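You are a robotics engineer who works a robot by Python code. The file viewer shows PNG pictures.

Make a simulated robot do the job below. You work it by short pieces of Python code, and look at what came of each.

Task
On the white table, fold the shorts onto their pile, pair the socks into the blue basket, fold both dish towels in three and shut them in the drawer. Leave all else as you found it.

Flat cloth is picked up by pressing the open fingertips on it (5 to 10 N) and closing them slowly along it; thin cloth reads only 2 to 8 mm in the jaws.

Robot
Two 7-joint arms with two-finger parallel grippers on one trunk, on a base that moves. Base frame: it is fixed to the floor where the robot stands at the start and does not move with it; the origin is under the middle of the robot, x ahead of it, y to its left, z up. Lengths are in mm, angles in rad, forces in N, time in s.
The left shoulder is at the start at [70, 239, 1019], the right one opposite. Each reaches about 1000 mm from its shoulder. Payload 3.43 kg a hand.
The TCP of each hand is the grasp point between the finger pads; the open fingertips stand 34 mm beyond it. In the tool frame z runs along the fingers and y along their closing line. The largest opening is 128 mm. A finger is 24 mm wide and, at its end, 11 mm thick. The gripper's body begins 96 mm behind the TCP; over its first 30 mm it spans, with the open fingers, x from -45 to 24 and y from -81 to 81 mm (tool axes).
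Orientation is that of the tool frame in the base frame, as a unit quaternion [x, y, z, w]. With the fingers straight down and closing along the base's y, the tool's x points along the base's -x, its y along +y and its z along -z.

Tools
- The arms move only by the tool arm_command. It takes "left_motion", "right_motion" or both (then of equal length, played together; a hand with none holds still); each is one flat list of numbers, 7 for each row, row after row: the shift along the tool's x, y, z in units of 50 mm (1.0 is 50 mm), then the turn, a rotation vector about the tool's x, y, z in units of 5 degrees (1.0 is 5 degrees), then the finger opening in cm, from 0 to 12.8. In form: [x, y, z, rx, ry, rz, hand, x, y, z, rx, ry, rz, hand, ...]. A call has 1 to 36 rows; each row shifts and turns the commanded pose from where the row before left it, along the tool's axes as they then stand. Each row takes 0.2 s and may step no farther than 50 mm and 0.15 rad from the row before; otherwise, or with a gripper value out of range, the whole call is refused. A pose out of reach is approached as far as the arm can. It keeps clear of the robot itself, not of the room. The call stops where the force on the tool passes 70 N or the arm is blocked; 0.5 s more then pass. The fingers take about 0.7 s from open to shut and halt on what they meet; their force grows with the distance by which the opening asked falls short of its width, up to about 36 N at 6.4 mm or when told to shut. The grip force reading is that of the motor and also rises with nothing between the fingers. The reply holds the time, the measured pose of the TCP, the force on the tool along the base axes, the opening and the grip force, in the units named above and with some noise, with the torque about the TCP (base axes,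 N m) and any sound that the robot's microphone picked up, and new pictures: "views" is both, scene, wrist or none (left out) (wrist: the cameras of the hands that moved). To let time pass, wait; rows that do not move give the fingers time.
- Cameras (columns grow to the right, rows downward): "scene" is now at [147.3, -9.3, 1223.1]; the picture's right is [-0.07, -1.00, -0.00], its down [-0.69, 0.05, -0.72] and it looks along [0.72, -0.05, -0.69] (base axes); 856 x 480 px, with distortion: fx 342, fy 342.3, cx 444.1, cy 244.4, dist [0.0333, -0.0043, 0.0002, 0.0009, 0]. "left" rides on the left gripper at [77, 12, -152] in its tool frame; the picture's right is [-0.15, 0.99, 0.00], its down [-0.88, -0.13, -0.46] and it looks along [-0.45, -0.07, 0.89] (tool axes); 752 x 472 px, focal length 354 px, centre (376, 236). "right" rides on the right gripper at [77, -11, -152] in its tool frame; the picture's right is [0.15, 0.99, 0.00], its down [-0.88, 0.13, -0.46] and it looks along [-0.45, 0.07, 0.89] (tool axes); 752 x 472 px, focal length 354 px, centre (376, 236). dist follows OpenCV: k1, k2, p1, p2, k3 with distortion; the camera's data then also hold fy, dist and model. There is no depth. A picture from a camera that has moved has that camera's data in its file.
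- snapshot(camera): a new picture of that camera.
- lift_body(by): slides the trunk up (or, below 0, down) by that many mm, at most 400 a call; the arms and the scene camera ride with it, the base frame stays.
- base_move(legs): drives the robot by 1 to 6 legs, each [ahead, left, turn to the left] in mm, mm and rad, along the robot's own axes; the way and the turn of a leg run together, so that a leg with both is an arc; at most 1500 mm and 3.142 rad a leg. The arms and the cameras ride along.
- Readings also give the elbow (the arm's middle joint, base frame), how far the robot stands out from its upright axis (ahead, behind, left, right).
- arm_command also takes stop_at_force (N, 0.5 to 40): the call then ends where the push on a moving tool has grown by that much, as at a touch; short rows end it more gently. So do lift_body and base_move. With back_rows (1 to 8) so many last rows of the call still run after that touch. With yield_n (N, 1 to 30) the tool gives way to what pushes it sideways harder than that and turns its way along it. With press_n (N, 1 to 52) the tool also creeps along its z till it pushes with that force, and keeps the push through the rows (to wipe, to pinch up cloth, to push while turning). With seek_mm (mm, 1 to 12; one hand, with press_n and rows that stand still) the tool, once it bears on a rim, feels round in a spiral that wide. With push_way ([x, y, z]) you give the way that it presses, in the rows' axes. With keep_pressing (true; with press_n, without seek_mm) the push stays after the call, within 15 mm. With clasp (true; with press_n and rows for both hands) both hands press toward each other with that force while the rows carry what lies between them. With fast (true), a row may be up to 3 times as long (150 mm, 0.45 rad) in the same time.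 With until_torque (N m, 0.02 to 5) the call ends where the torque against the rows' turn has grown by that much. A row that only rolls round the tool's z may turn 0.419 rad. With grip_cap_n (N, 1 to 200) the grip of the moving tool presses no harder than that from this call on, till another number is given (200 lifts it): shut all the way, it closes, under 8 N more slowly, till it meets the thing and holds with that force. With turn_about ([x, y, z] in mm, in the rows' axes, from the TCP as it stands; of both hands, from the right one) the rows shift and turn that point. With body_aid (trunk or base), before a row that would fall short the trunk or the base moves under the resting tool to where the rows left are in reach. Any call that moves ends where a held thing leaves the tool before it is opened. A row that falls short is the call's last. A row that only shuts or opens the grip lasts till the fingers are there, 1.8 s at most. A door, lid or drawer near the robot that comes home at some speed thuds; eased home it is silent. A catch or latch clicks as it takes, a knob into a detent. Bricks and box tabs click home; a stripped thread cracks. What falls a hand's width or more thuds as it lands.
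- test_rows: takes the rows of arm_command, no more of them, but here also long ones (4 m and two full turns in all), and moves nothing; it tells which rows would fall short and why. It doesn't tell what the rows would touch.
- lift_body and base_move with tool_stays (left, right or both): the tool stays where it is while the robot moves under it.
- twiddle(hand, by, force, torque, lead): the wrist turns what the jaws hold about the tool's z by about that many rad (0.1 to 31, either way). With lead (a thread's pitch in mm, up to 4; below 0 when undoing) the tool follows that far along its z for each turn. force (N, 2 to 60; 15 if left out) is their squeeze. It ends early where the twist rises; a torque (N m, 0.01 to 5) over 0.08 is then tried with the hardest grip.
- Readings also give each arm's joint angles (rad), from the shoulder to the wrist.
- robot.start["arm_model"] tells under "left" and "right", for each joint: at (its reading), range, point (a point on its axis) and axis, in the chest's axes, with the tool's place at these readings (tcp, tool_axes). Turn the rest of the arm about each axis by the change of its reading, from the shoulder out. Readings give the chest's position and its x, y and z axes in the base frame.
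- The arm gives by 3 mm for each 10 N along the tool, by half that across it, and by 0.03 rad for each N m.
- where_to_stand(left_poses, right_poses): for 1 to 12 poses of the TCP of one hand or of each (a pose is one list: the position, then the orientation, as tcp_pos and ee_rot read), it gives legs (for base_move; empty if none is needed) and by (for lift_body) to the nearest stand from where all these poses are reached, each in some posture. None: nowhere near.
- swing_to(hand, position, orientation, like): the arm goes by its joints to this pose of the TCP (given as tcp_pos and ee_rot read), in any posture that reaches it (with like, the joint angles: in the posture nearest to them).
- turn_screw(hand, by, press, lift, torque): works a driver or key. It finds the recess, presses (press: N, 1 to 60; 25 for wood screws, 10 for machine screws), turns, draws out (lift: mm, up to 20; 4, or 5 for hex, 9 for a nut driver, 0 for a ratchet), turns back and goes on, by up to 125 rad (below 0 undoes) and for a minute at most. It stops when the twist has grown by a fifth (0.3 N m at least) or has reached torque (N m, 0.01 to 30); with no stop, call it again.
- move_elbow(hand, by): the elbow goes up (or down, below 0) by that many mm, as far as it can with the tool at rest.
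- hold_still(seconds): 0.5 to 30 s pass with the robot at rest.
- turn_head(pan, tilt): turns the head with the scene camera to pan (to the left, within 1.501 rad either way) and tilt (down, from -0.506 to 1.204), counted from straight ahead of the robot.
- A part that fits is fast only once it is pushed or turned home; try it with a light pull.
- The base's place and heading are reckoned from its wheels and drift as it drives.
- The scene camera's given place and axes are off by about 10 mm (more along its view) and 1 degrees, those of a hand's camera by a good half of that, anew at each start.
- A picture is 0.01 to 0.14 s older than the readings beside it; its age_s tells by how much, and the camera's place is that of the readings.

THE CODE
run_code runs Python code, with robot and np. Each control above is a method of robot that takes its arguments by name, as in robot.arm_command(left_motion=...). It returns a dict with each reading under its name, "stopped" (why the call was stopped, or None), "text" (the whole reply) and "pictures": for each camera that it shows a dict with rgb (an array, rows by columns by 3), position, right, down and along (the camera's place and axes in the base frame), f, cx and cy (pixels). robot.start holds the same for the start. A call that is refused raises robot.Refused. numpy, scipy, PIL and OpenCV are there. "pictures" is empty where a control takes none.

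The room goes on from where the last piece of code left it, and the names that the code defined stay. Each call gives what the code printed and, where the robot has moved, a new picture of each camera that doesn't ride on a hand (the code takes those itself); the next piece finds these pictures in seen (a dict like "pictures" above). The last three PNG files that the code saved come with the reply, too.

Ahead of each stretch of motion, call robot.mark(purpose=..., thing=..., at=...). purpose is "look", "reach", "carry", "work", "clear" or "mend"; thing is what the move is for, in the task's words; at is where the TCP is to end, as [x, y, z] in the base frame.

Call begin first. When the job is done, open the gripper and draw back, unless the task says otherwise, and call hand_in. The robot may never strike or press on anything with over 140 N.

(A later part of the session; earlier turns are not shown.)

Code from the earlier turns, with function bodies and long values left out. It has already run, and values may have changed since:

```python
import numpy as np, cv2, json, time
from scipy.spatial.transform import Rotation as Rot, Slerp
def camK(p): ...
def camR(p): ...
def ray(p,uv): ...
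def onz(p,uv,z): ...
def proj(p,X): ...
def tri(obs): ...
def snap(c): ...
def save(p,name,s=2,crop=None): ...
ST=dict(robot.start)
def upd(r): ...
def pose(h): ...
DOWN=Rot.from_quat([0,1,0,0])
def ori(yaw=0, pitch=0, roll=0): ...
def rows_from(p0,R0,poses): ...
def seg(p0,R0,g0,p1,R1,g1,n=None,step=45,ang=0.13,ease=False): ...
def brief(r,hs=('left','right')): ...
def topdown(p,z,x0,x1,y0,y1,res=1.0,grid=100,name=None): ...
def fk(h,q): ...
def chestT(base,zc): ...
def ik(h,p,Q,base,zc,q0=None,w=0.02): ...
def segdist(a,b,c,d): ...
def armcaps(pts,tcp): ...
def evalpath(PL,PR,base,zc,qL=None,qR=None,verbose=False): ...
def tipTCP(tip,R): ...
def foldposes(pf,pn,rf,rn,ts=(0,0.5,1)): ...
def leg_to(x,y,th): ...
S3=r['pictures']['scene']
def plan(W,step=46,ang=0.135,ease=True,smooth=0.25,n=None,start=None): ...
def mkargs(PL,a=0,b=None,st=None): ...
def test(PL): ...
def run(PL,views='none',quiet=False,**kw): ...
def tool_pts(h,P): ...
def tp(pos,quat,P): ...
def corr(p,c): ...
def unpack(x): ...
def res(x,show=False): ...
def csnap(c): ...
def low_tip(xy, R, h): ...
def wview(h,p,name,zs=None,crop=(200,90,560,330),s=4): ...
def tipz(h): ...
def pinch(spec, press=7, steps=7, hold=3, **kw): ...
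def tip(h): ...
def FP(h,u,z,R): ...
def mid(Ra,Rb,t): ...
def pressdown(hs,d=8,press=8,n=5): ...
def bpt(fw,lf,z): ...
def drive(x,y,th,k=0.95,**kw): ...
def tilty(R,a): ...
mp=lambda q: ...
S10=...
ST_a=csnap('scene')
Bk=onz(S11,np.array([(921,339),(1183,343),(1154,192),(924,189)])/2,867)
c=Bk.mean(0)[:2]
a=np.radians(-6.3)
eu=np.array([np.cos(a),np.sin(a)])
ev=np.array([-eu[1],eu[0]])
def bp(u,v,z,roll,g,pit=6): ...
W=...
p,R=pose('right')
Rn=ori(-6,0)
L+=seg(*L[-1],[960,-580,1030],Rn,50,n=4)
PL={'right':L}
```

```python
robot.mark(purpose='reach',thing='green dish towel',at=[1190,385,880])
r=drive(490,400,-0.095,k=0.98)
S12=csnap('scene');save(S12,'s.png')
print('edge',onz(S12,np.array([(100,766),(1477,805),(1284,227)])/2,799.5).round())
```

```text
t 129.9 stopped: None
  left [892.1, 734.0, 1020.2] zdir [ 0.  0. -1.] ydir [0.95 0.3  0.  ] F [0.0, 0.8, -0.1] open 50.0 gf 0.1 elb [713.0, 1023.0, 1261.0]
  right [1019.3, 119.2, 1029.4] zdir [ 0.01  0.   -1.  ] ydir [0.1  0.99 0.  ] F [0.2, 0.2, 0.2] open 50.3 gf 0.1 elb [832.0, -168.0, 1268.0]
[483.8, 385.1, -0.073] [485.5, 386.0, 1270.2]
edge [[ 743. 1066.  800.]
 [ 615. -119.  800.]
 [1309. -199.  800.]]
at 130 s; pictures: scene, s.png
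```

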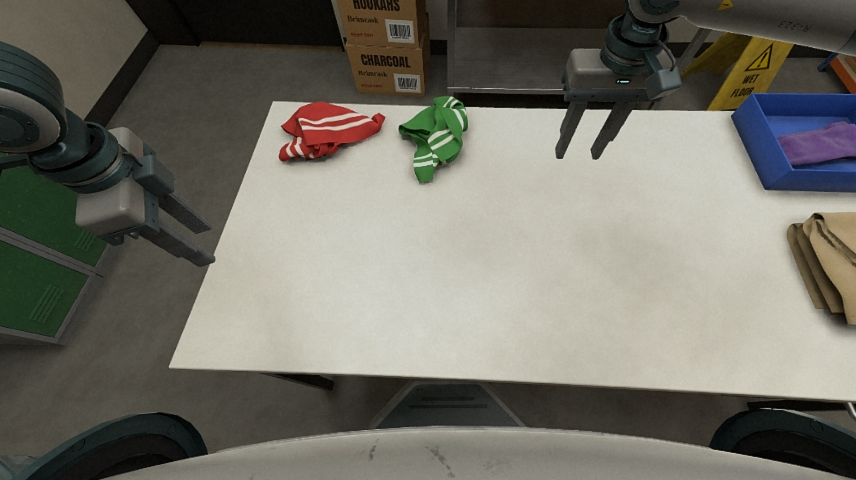

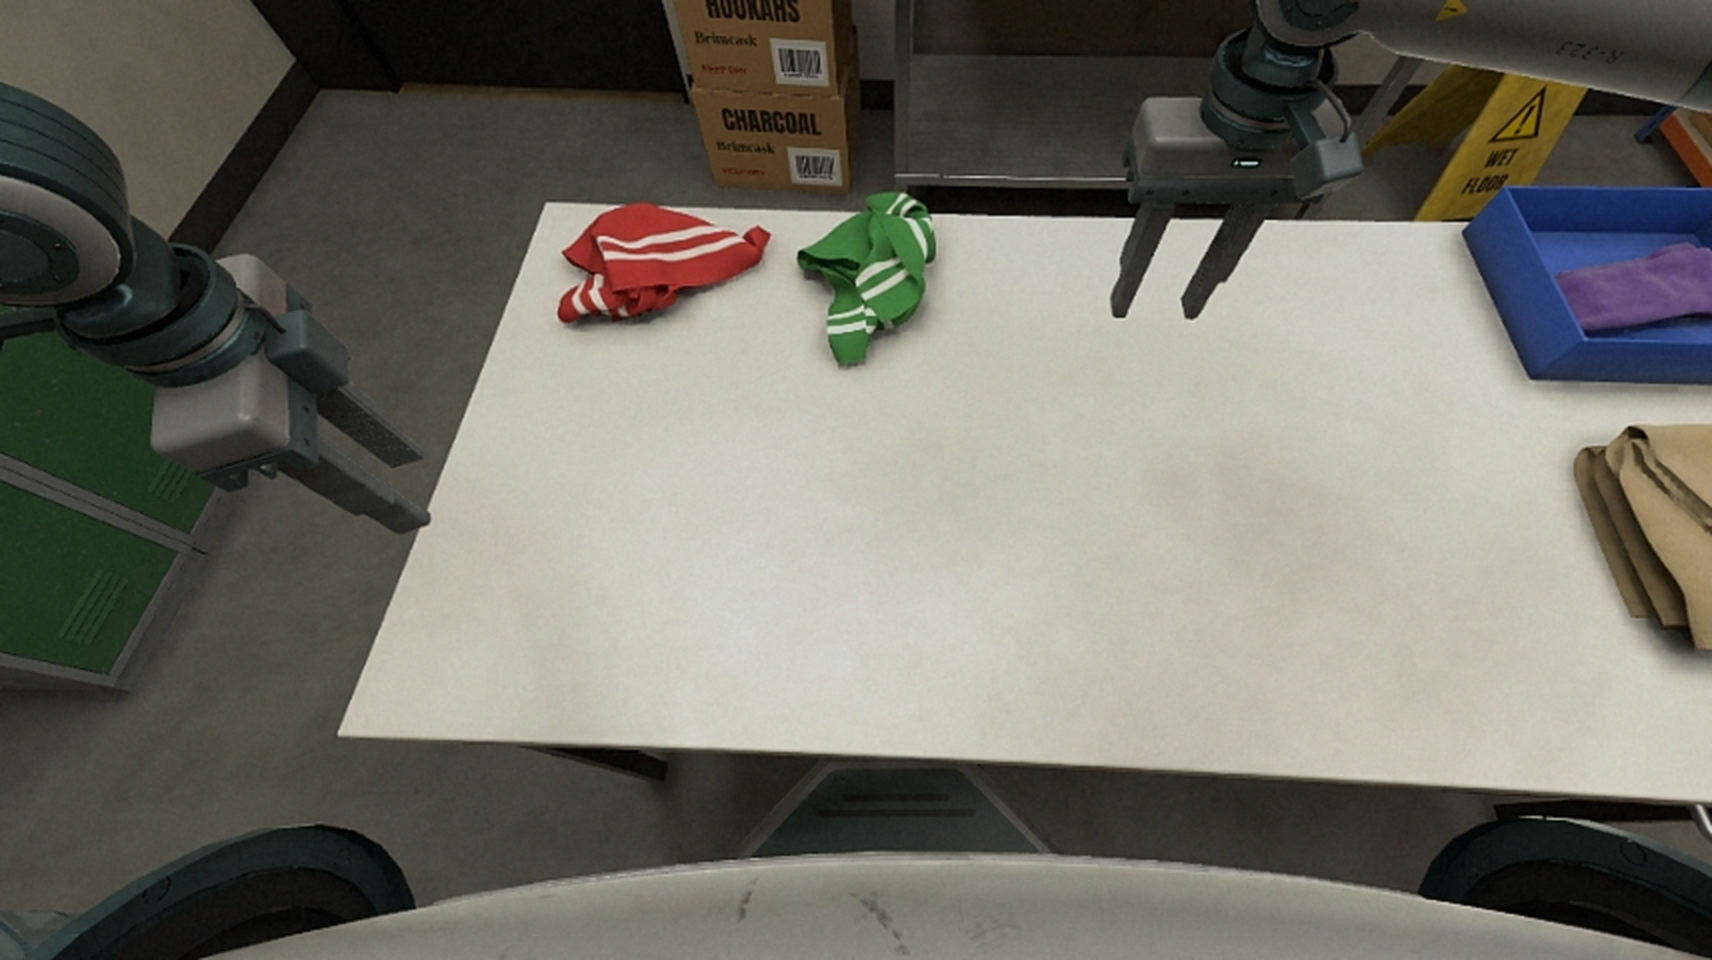

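```python
T=onz(S12,np.array([(338,735),(1700,800),(546,203),(1460,223)])/2,799.5);print(T.round(),np.degrees(np.arctan2(*(T[0]-T[1])[:2])))
RL=ori(-35,12);RR=ori(30,12)
W={'left':[([1185,470,965],RL,70)],'right':[([1205,225,965],RR,70)]}
PL=plan(W)
if test(PL):
    r=run(PL)
    L6=csnap('left');R6=csnap('right');S13=csnap('scene')
    save(L6,'l.png',3,(130,0,660,330));save(R6,'r.png',3,(130,0,660,330));save(S12,'s.png',11,(385,85,485,190))
```

```text
[[ 750.  872.  800.]
 [ 607. -303.  800.]
 [1439.  791.  800.]
 [1293. -426.  800.]] 6.959719672698607
test(10 rows): every row is in reach
t 132.5 stopped: None
  left [1184.8, 469.7, 965.8] zdir [ 0.17 -0.12 -0.98] ydir [ 0.57  0.82 -0.  ] F [-0.3, 1.3, -0.9] open 68.8 gf 0.1 elb [959.0, 784.0, 1207.0]
  right [1205.2, 223.9, 965.5] zdir [ 0.18  0.1  -0.98] ydir [-0.5   0.87 -0.  ] F [0.2, 1.3, 0.6] open 70.3 gf 0.1 elb [921.0, -40.0, 1225.0]
at 133 s; pictures: scene, l.png, r.png, s.png
```

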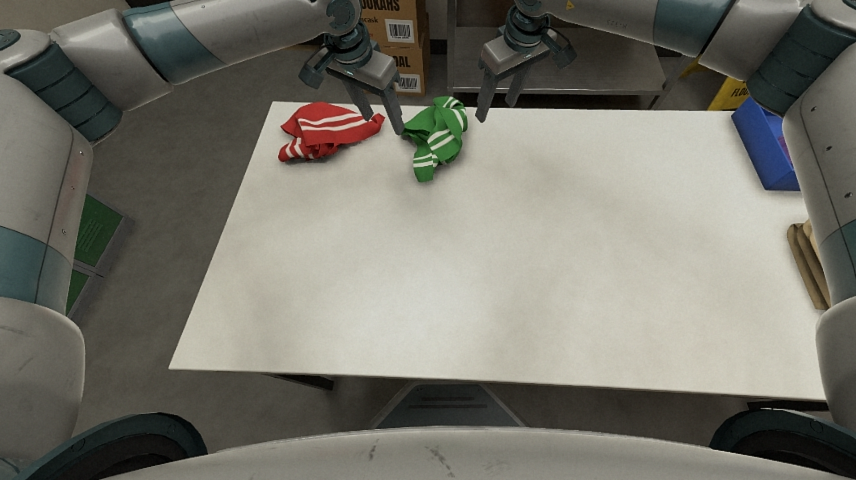

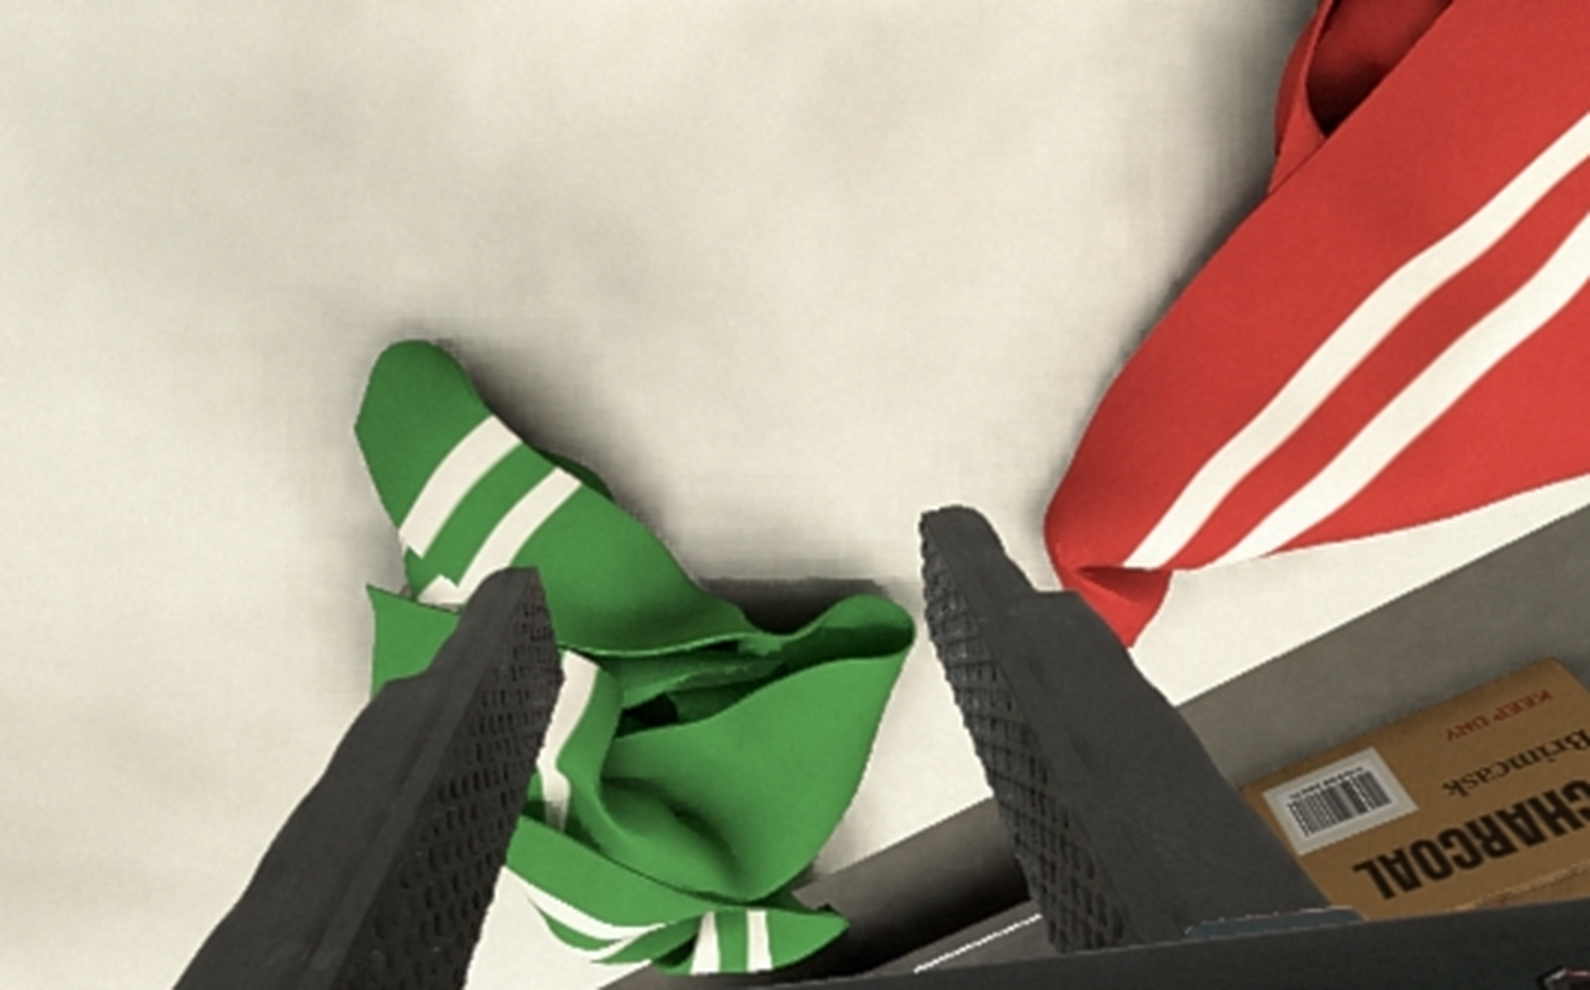

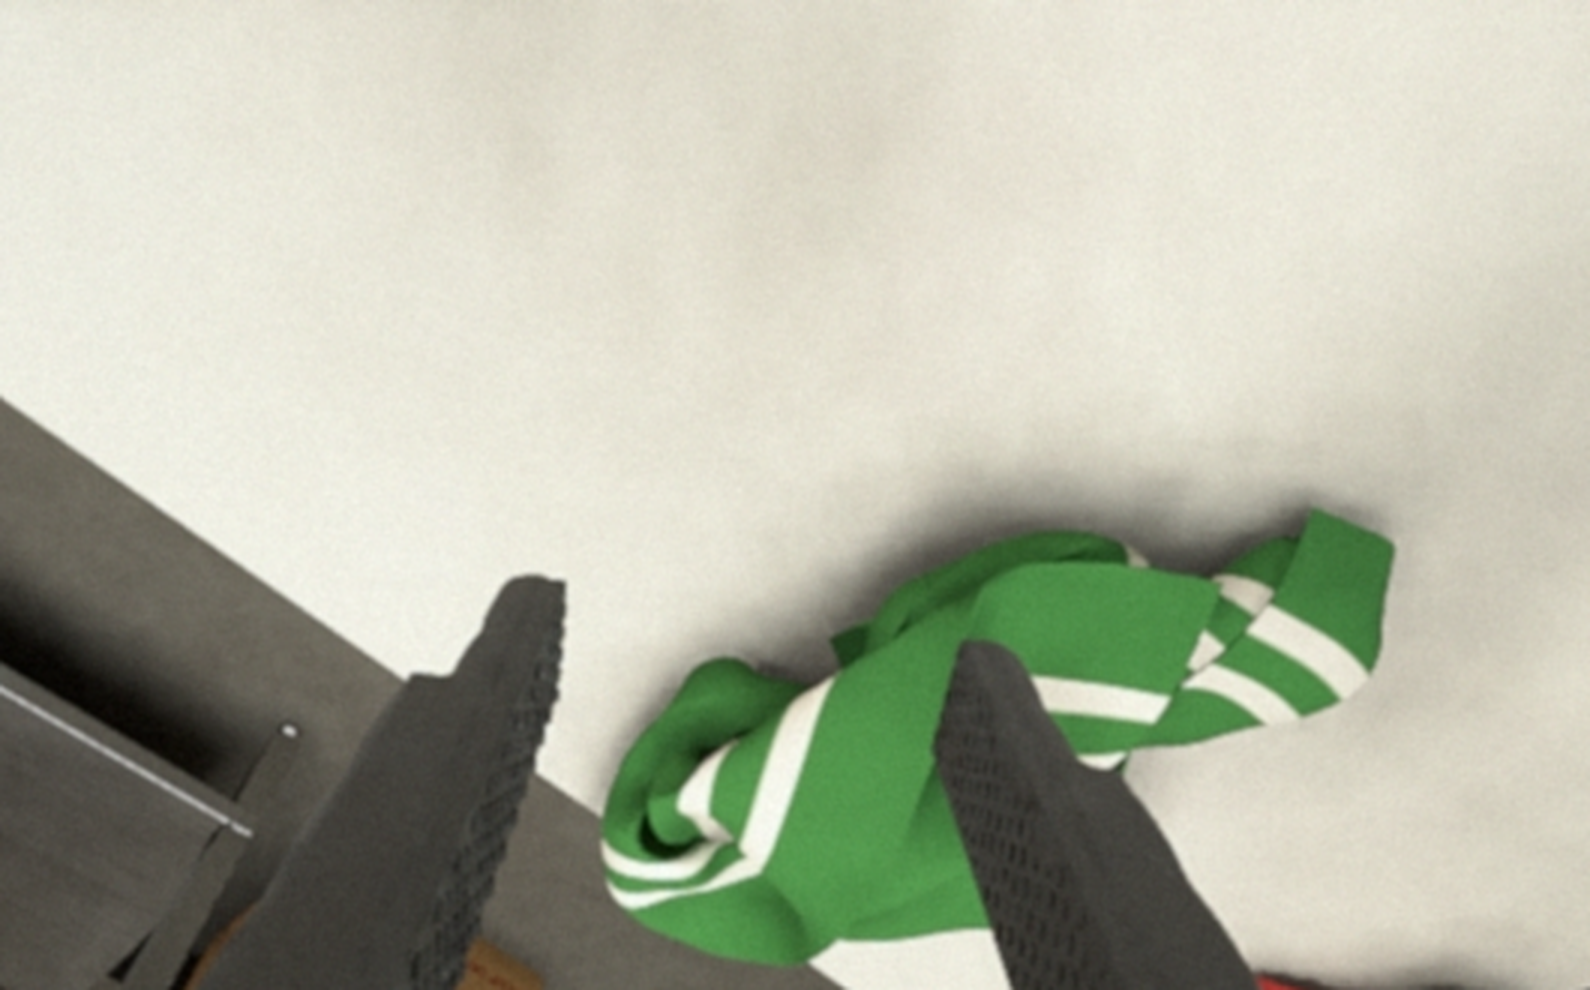

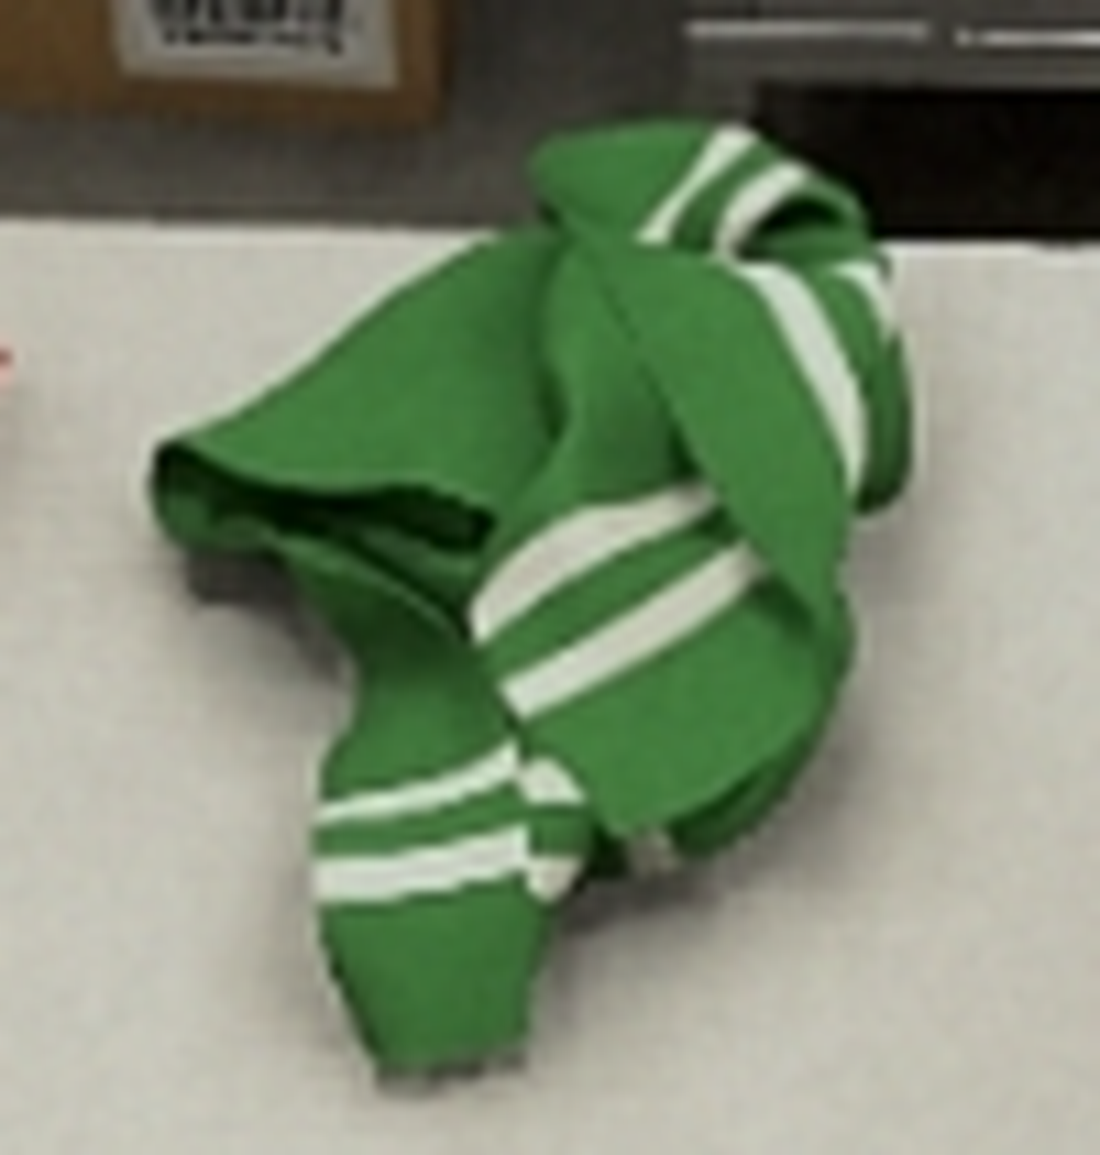

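```python
sc=lambda u,v:(385+u/11-0.45,85+v/11-0.45)
wc=lambda u,v:(130+u/3-0.33,v/3-0.33)
print('A',tri([(S12,sc(620,832)),(L6,wc(368,585)),(R6,wc(1218,583))]))
print('stripe1 outer at long edge',tri([(S12,sc(525,718)),(R6,wc(1172,696))]))
print('stripe1 inner at long edge',tri([(S12,sc(500,685)),(R6,wc(1158,722))]))
print('stripe2',tri([(S12,sc(477,640)),(L6,wc(565,650)),(R6,wc(1122,753))]))
print('short edge bend',tri([(S12,sc(790,735)),(R6,wc(1020,567))]))
print('C',tri([(S12,sc(525,1048)),(R6,wc(1311,508)),(L6,wc(356,430))]))
print('C stripe',tri([(S12,sc(533,868)),(R6,wc(1268,603)),(L6,wc(399,530))]))
print('peak',tri([(S12,sc(533,165)),(L6,wc(848,926))]))
save(R6,'r.png',7,(400,140,620,280));save(L6,'l.png',7,(230,100,450,260))
```

```text
A (array([1163.6,  348.6,  834.8]), array([0.9, 1.7, 1. ]))
stripe1 outer at long edge (array([1195.5,  367.3,  838.3]), array([0.3, 0.3]))
stripe1 inner at long edge (array([1204.4,  371.9,  838.9]), array([0.1, 0.1]))
stripe2 (array([1217.6,  374.7,  838.3]), array([1.6, 2.3, 1.8]))
short edge bend (array([1198.1,  308.8,  824.9]), array([0.2, 0.2]))
C (array([1135.7,  370.9,  803.3]), array([2.1, 1.9, 1.8]))
C stripe (array([1159.5,  367.7,  830.6]), array([0.5, 1. , 1.3]))
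peak (array([1373.7,  353.5,  836.7]), array([3.1, 3.1]))
at 133 s; pictures: r.png, l.png
```

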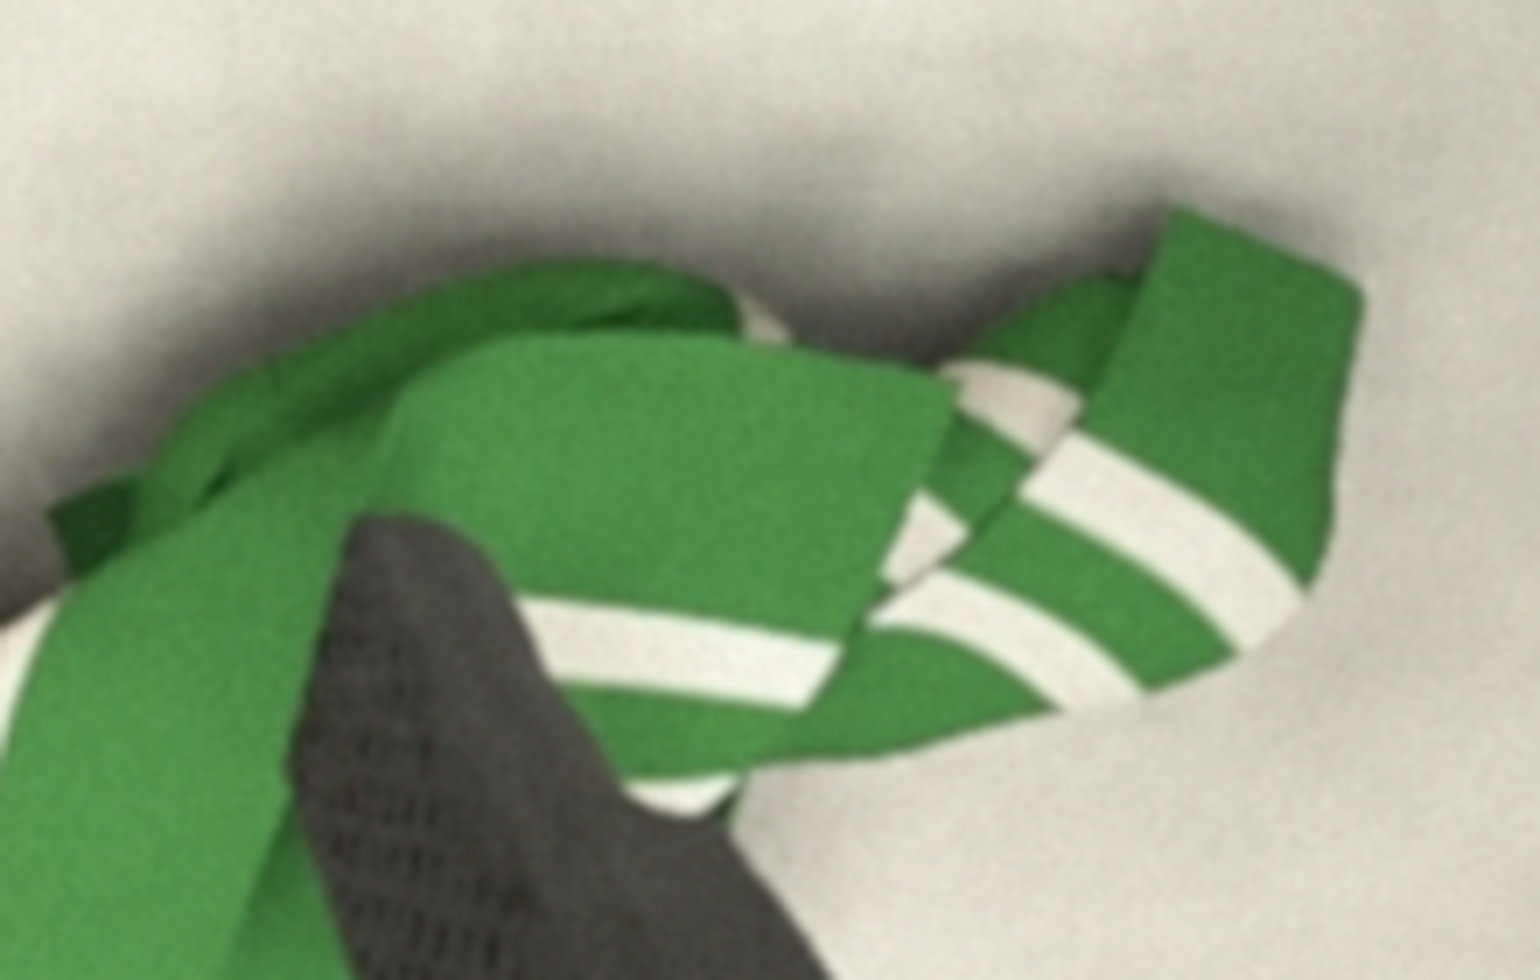

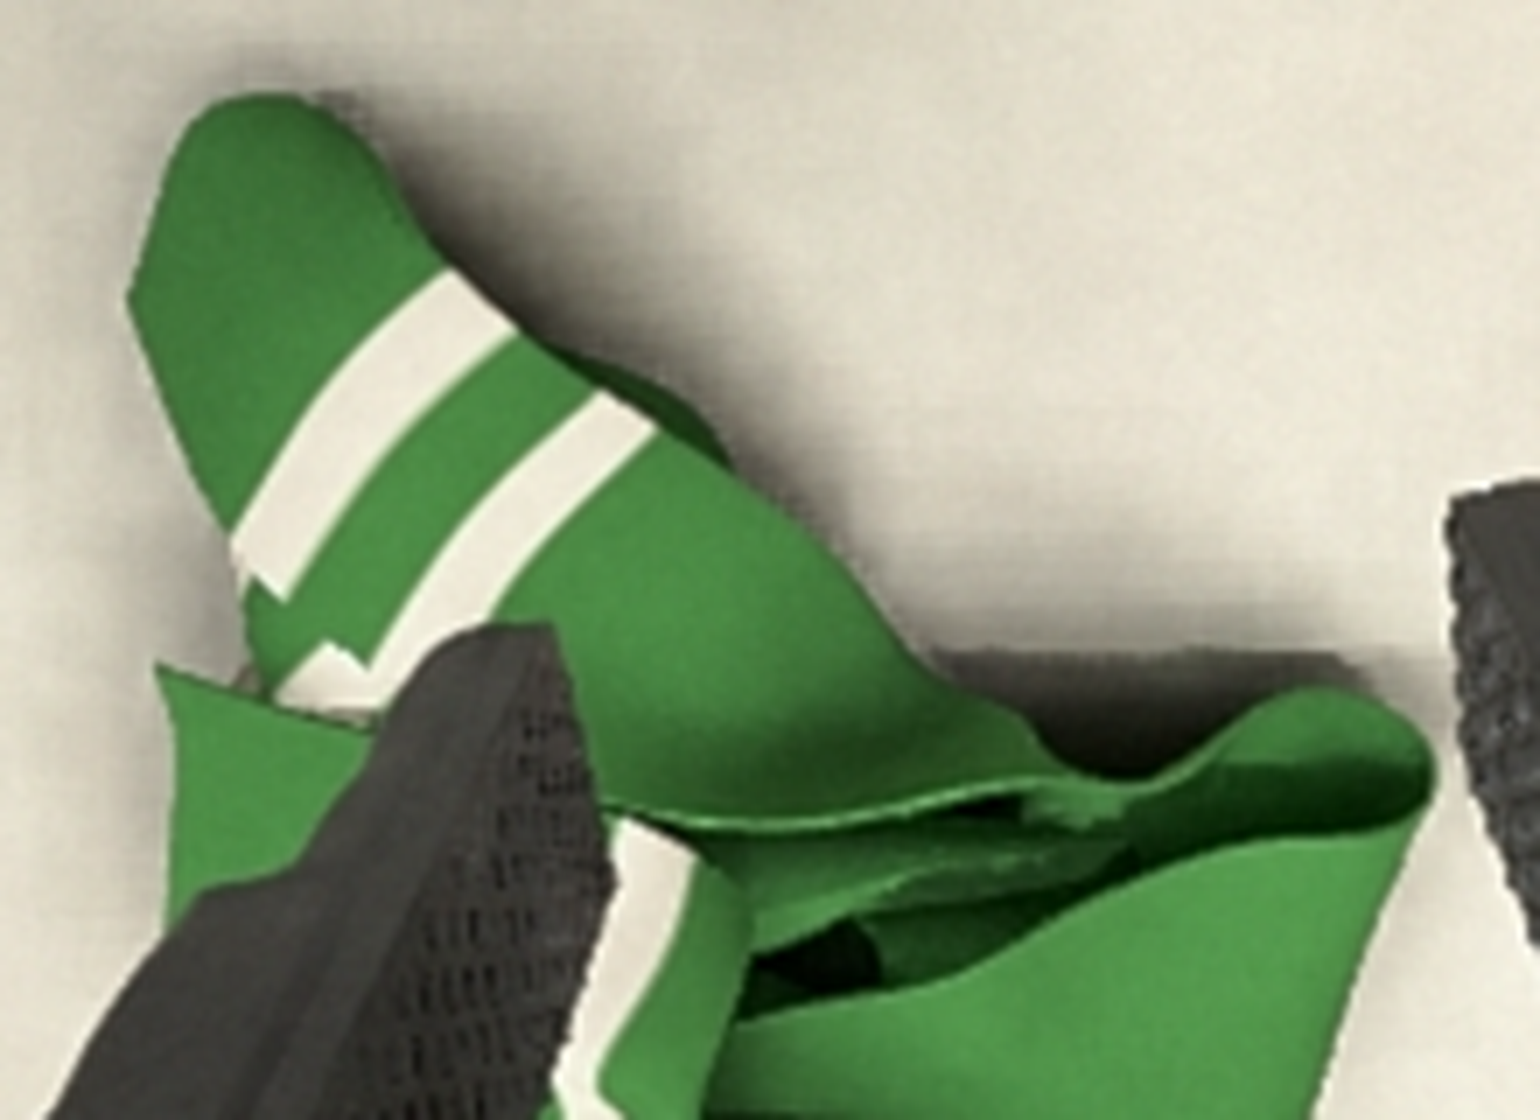

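```python
def ori2(az,pitch,cam=1):
    return Rot.from_euler('z',az,degrees=True)*Rot.from_euler('y',-pitch,degrees=True)*Rot.from_euler('z',-90*cam,degrees=True)*DOWN
A_=np.array([1163.6,348.6,834.8]);l_=np.array([0.86,0.50,0.10]);s_=np.array([0.55,-0.81,-0.19])
gA=A_+13*s_+19*l_;print(gA)
for az in (22,12):
  RA=ori2(az,58);d=RA.apply([0,0,1]);hd=np.array([np.cos(np.radians(az)),np.sin(np.radians(az)),0])
  pre=gA-hd*48+[0,0,10]
  W={'left':[([1100,380,940],mid(pose('left')[1],RA,0.6),50),(tipTCP(pre-hd*15+[0,0,15],RA),RA,28),(tipTCP(pre,RA),RA,28)],
   'right':[([1120,110,1000],ori(10,20),60),([1060,20,1020],ori(0,25),50),([1055,15,1020],ori(0,25),50)]}
  W2={'left':[(tipTCP(gA,RA),RA,28),(tipTCP(gA+[-20,20,200],RA),RA,28),(tipTCP([1080,480,1250],ori2(-7,55)),ori2(-7,55),28)],'right':[W['right'][-1]]*3}
  test(plan({h:W[h]+W2[h] for h in W}))
  PLt=plan({h:W[h]+W2[h] for h in W})
  evalpath([(a,b) for a,b,c in PLt['left'][::4]],[(a,b) for a,b,c in PLt['right'][::4]],ST['robot x, y, heading'],1270,verbose=True)
```

```text
[1187.09  347.57  834.23]
test(22 rows): every row is in reach
0 0 249 [ 1.4   0.51 -1.52  1.6   1.26 -1.39  0.54] [ 964.  774. 1206.] [ 1.45  0.47 -1.57  1.43 -1.76  1.3  -2.73] [ 913.  -51. 1225.]
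0 0 250 [ 1.42  0.28 -1.74  1.84  0.86 -1.66  0.78] [ 988.  680. 1202.] [ 1.44  0.76 -1.54  1.82 -1.9   1.31 -2.35] [ 842. -153. 1232.]
0 0 257 [ 1.35 -0.04 -2.06  1.62  0.56 -1.8   0.77] [ 977.  545. 1163.] [ 1.43  1.05 -1.51  2.08 -2.02  1.31 -2.14] [ 746. -229. 1241.]
0 0 263 [ 1.48  0.04 -2.01  1.68  0.61 -1.78  0.68] [ 992.  577. 1217.] [ 1.43  1.09 -1.5   2.1  -2.01  1.3  -2.15] [ 730. -237. 1243.]
0 0 328 [ 1.74  0.23 -1.86  2.07  0.77 -1.84  0.56] [ 991.  659. 1335.] [ 1.43  1.09 -1.5   2.1  -2.01  1.3  -2.15] [ 730. -237. 1243.]
0 0 469 [ 2.    0.63 -1.65  2.41  0.99 -1.62  0.2 ] [ 916.  823. 1420.] [ 1.43  1.09 -1.5   2.1  -2.01  1.3  -2.15] [ 730. -237. 1243.]
test(22 rows): every row is in reach
0 0 249 [ 1.4   0.52 -1.51  1.61  1.26 -1.39  0.53] [ 963.  776. 1205.] [ 1.45  0.47 -1.57  1.43 -1.76  1.3  -2.73] [ 913.  -50. 1225.]
0 0 264 [ 1.41  0.33 -1.73  1.88  0.83 -1.6   0.72] [ 984.  700. 1200.] [ 1.45  0.75 -1.54  1.8  -1.9   1.31 -2.36] [ 845. -149. 1232.]
0 0 294 [ 1.36  0.07 -2.05  1.78  0.46 -1.74  0.71] [ 984.  591. 1167.] [ 1.43  1.03 -1.51  2.07 -2.01  1.31 -2.16] [ 752. -225. 1241.]
0 0 303 [ 1.47  0.11 -2.04  1.77  0.48 -1.67  0.6 ] [ 993.  610. 1212.] [ 1.43  1.09 -1.51  2.1  -2.01  1.3  -2.15] [ 730. -237. 1243.]
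0 0 352 [ 1.74  0.29 -1.87  2.12  0.7  -1.76  0.5 ] [ 989.  681. 1331.] [ 1.43  1.09 -1.51  2.1  -2.01  1.3  -2.15] [ 730. -237. 1243.]
0 0 469 [ 2.01  0.64 -1.66  2.41  0.99 -1.6   0.19] [ 913.  826. 1423.] [ 1.43  1.09 -1.51  2.1  -2.01  1.3  -2.15] [ 730. -237. 1243.]
at 133 s; pictures: scene
```

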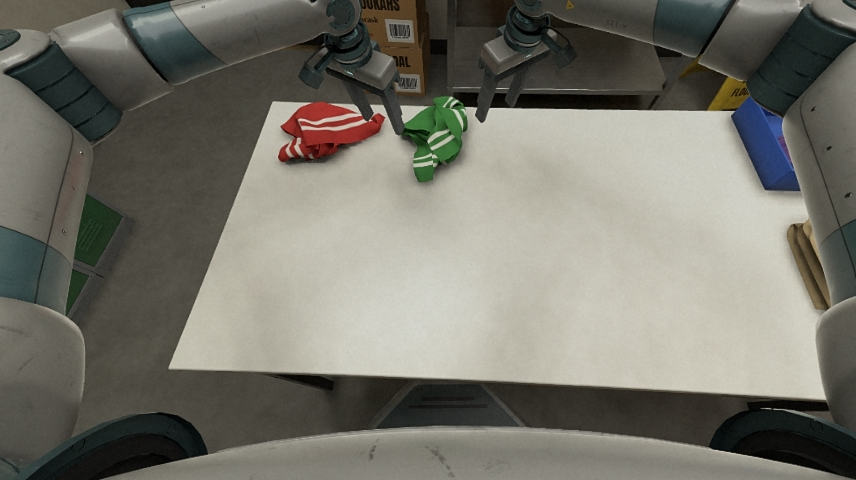

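```python
az=22;RA=ori2(az,58);hd=np.array([np.cos(np.radians(az)),np.sin(np.radians(az)),0])
pre=gA-hd*42+[0,0,9]
W={'left':[([1110,390,935],mid(pose('left')[1],RA,0.6),50),(tipTCP(pre-hd*12+[0,0,18],RA),RA,28),(tipTCP(pre,RA),RA,28)]}
PL=plan(W,smooth=0.15)
if test(PL):
    r=run(PL)
    L7=csnap('left');R7=csnap('right');S14=csnap('scene')
    print(tip('left'))
    save(L7,'l.png',3.5,(190,60,600,330));save(R7,'r.png',4,(380,60,720,300))
    print(proj(L7,[A_,gA]))
```

```text
test(10 rows): every row is in reach
t 135.7 stopped: None
  left [1121.7, 321.5, 860.5] zdir [ 0.79  0.32 -0.52] ydir [0.49 0.19 0.85] F [-0.6, 0.7, -0.1] open 28.1 gf 0.0 elb [974.0, 539.0, 1153.1]
[1148.58790737  332.24778532  842.68075344]
[[379.19826658 171.00865687]
 [397.41474563 174.23697773]]
at 136 s; pictures: scene, l.png, r.png
```

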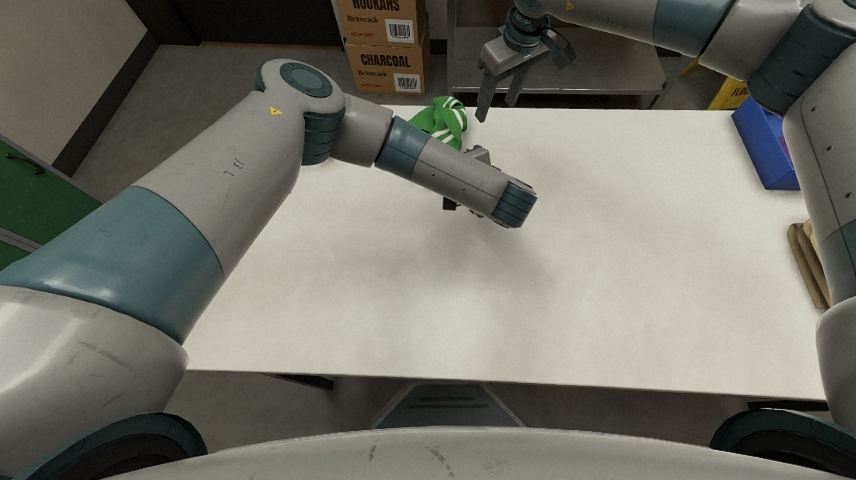

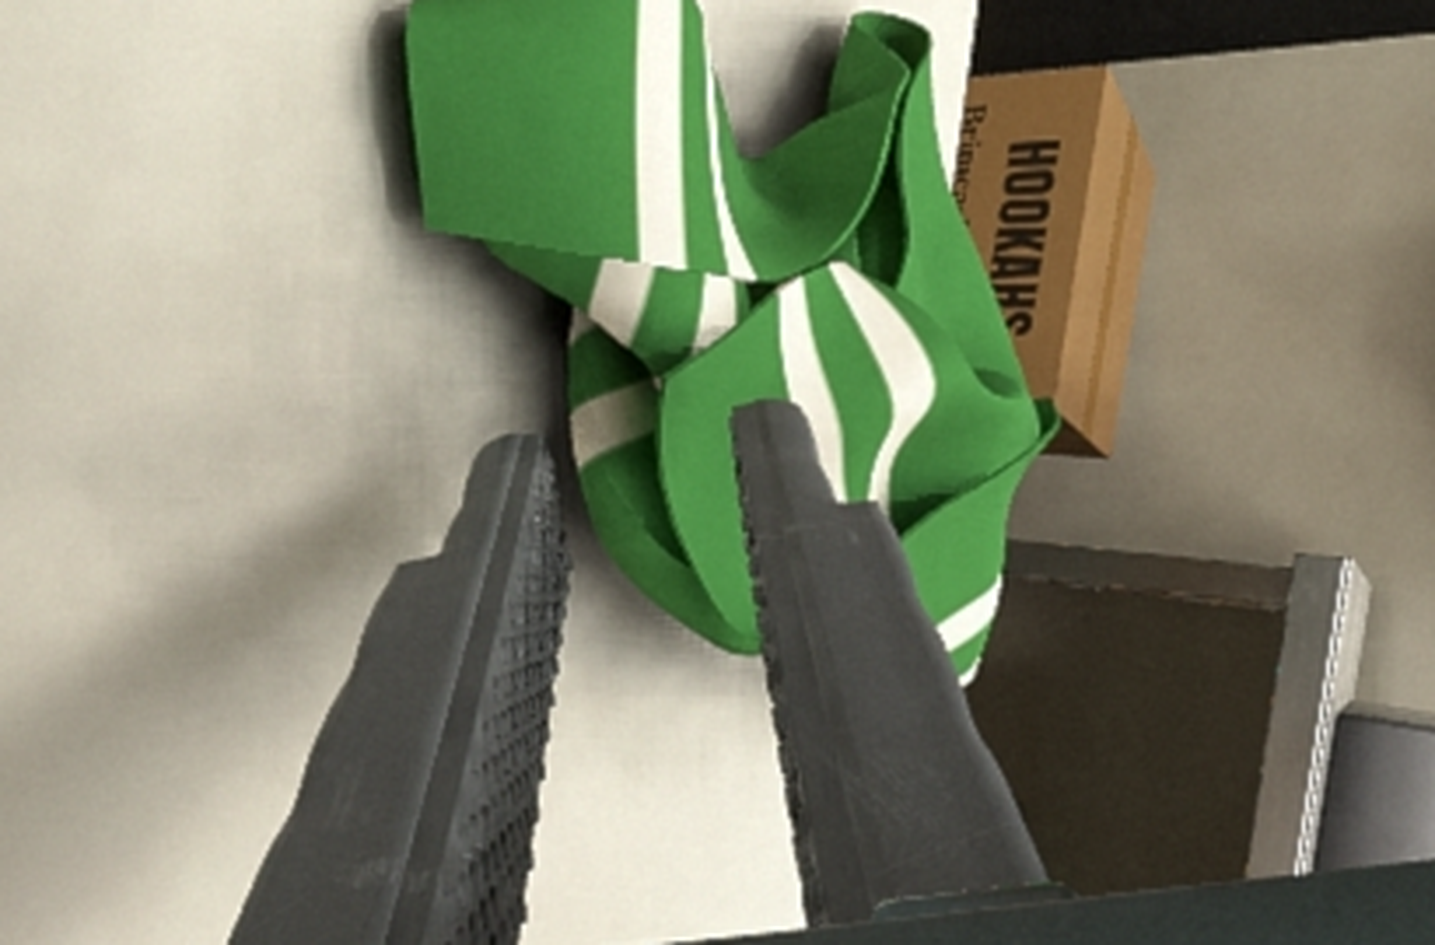

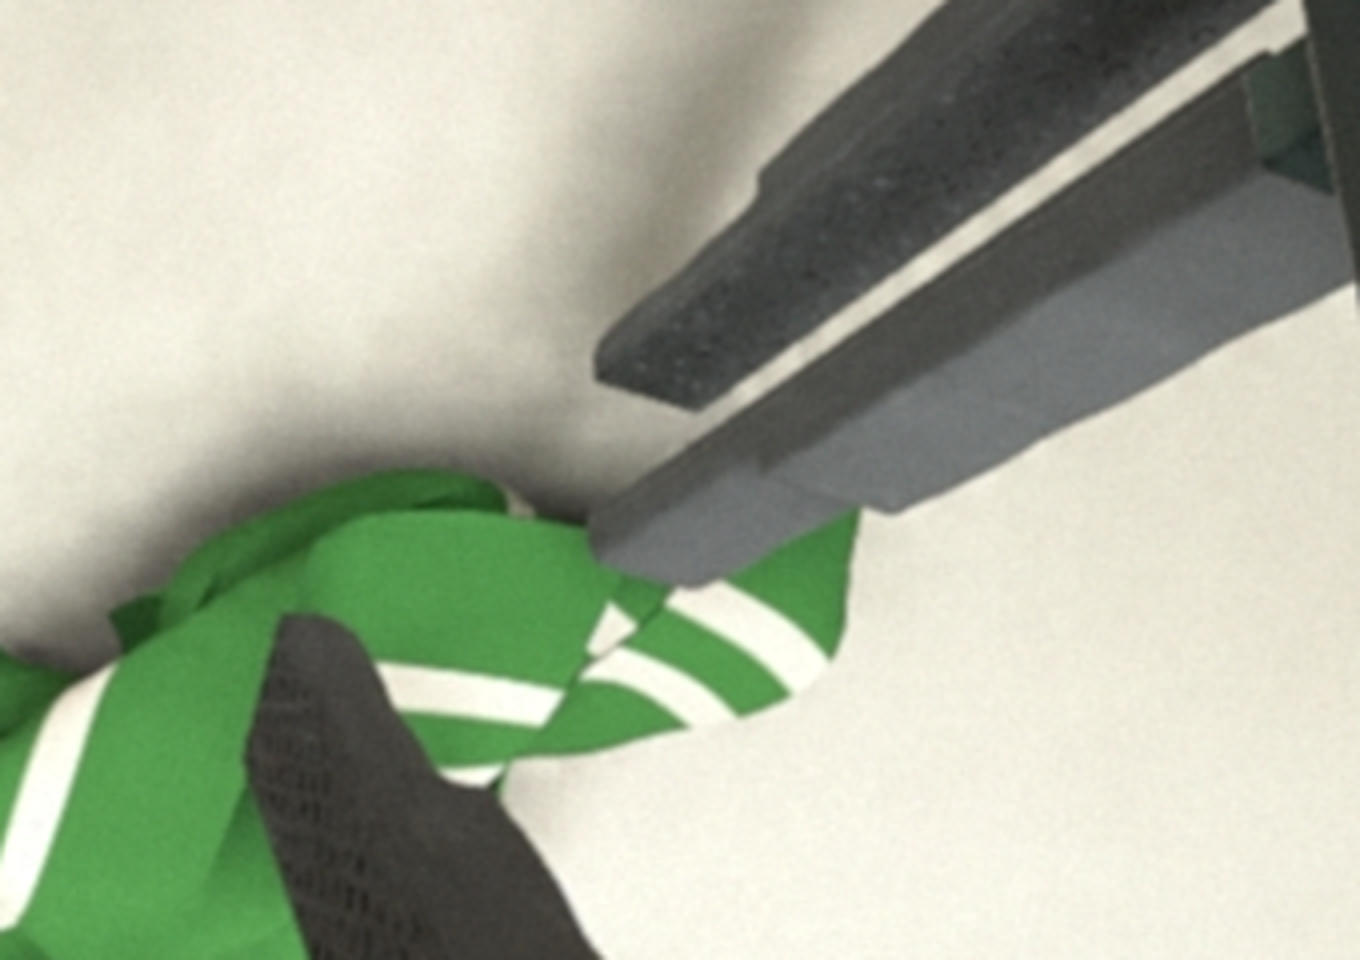

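```python
g=gA+[0,1,3]
L=seg(*pose('left'),28,tipTCP(g,RA),RA,26,n=3);L+=[(L[-1][0],RA,26)]
r=run({'left':L})
save(csnap('left'),'l0.png',3.5,(190,60,600,330))
p,R=pose('left')
r=run({'left':[(p,R,12),(p,R,0),(p,R,0)]})
save(csnap('left'),'l.png',3.5,(190,60,600,330));save(csnap('right'),'r.png',4,(380,60,720,300))
```

```text
t 136.9 stopped: None
  left [1160.2, 338.0, 855.4] zdir [ 0.78  0.32 -0.53] ydir [0.49 0.2  0.85] F [-0.6, 0.7, -0.5] open 28.1 gf 0.1 elb [978.0, 553.0, 1159.0]
t 138.0 stopped: None
  left [1160.4, 338.4, 855.1] zdir [ 0.78  0.32 -0.53] ydir [0.49 0.2  0.85] F [-0.4, 0.8, -0.3] open 1.9 gf 36.6 elb [978.0, 553.0, 1159.0]
at 138 s; pictures: scene, l0.png, l.png, r.png
```

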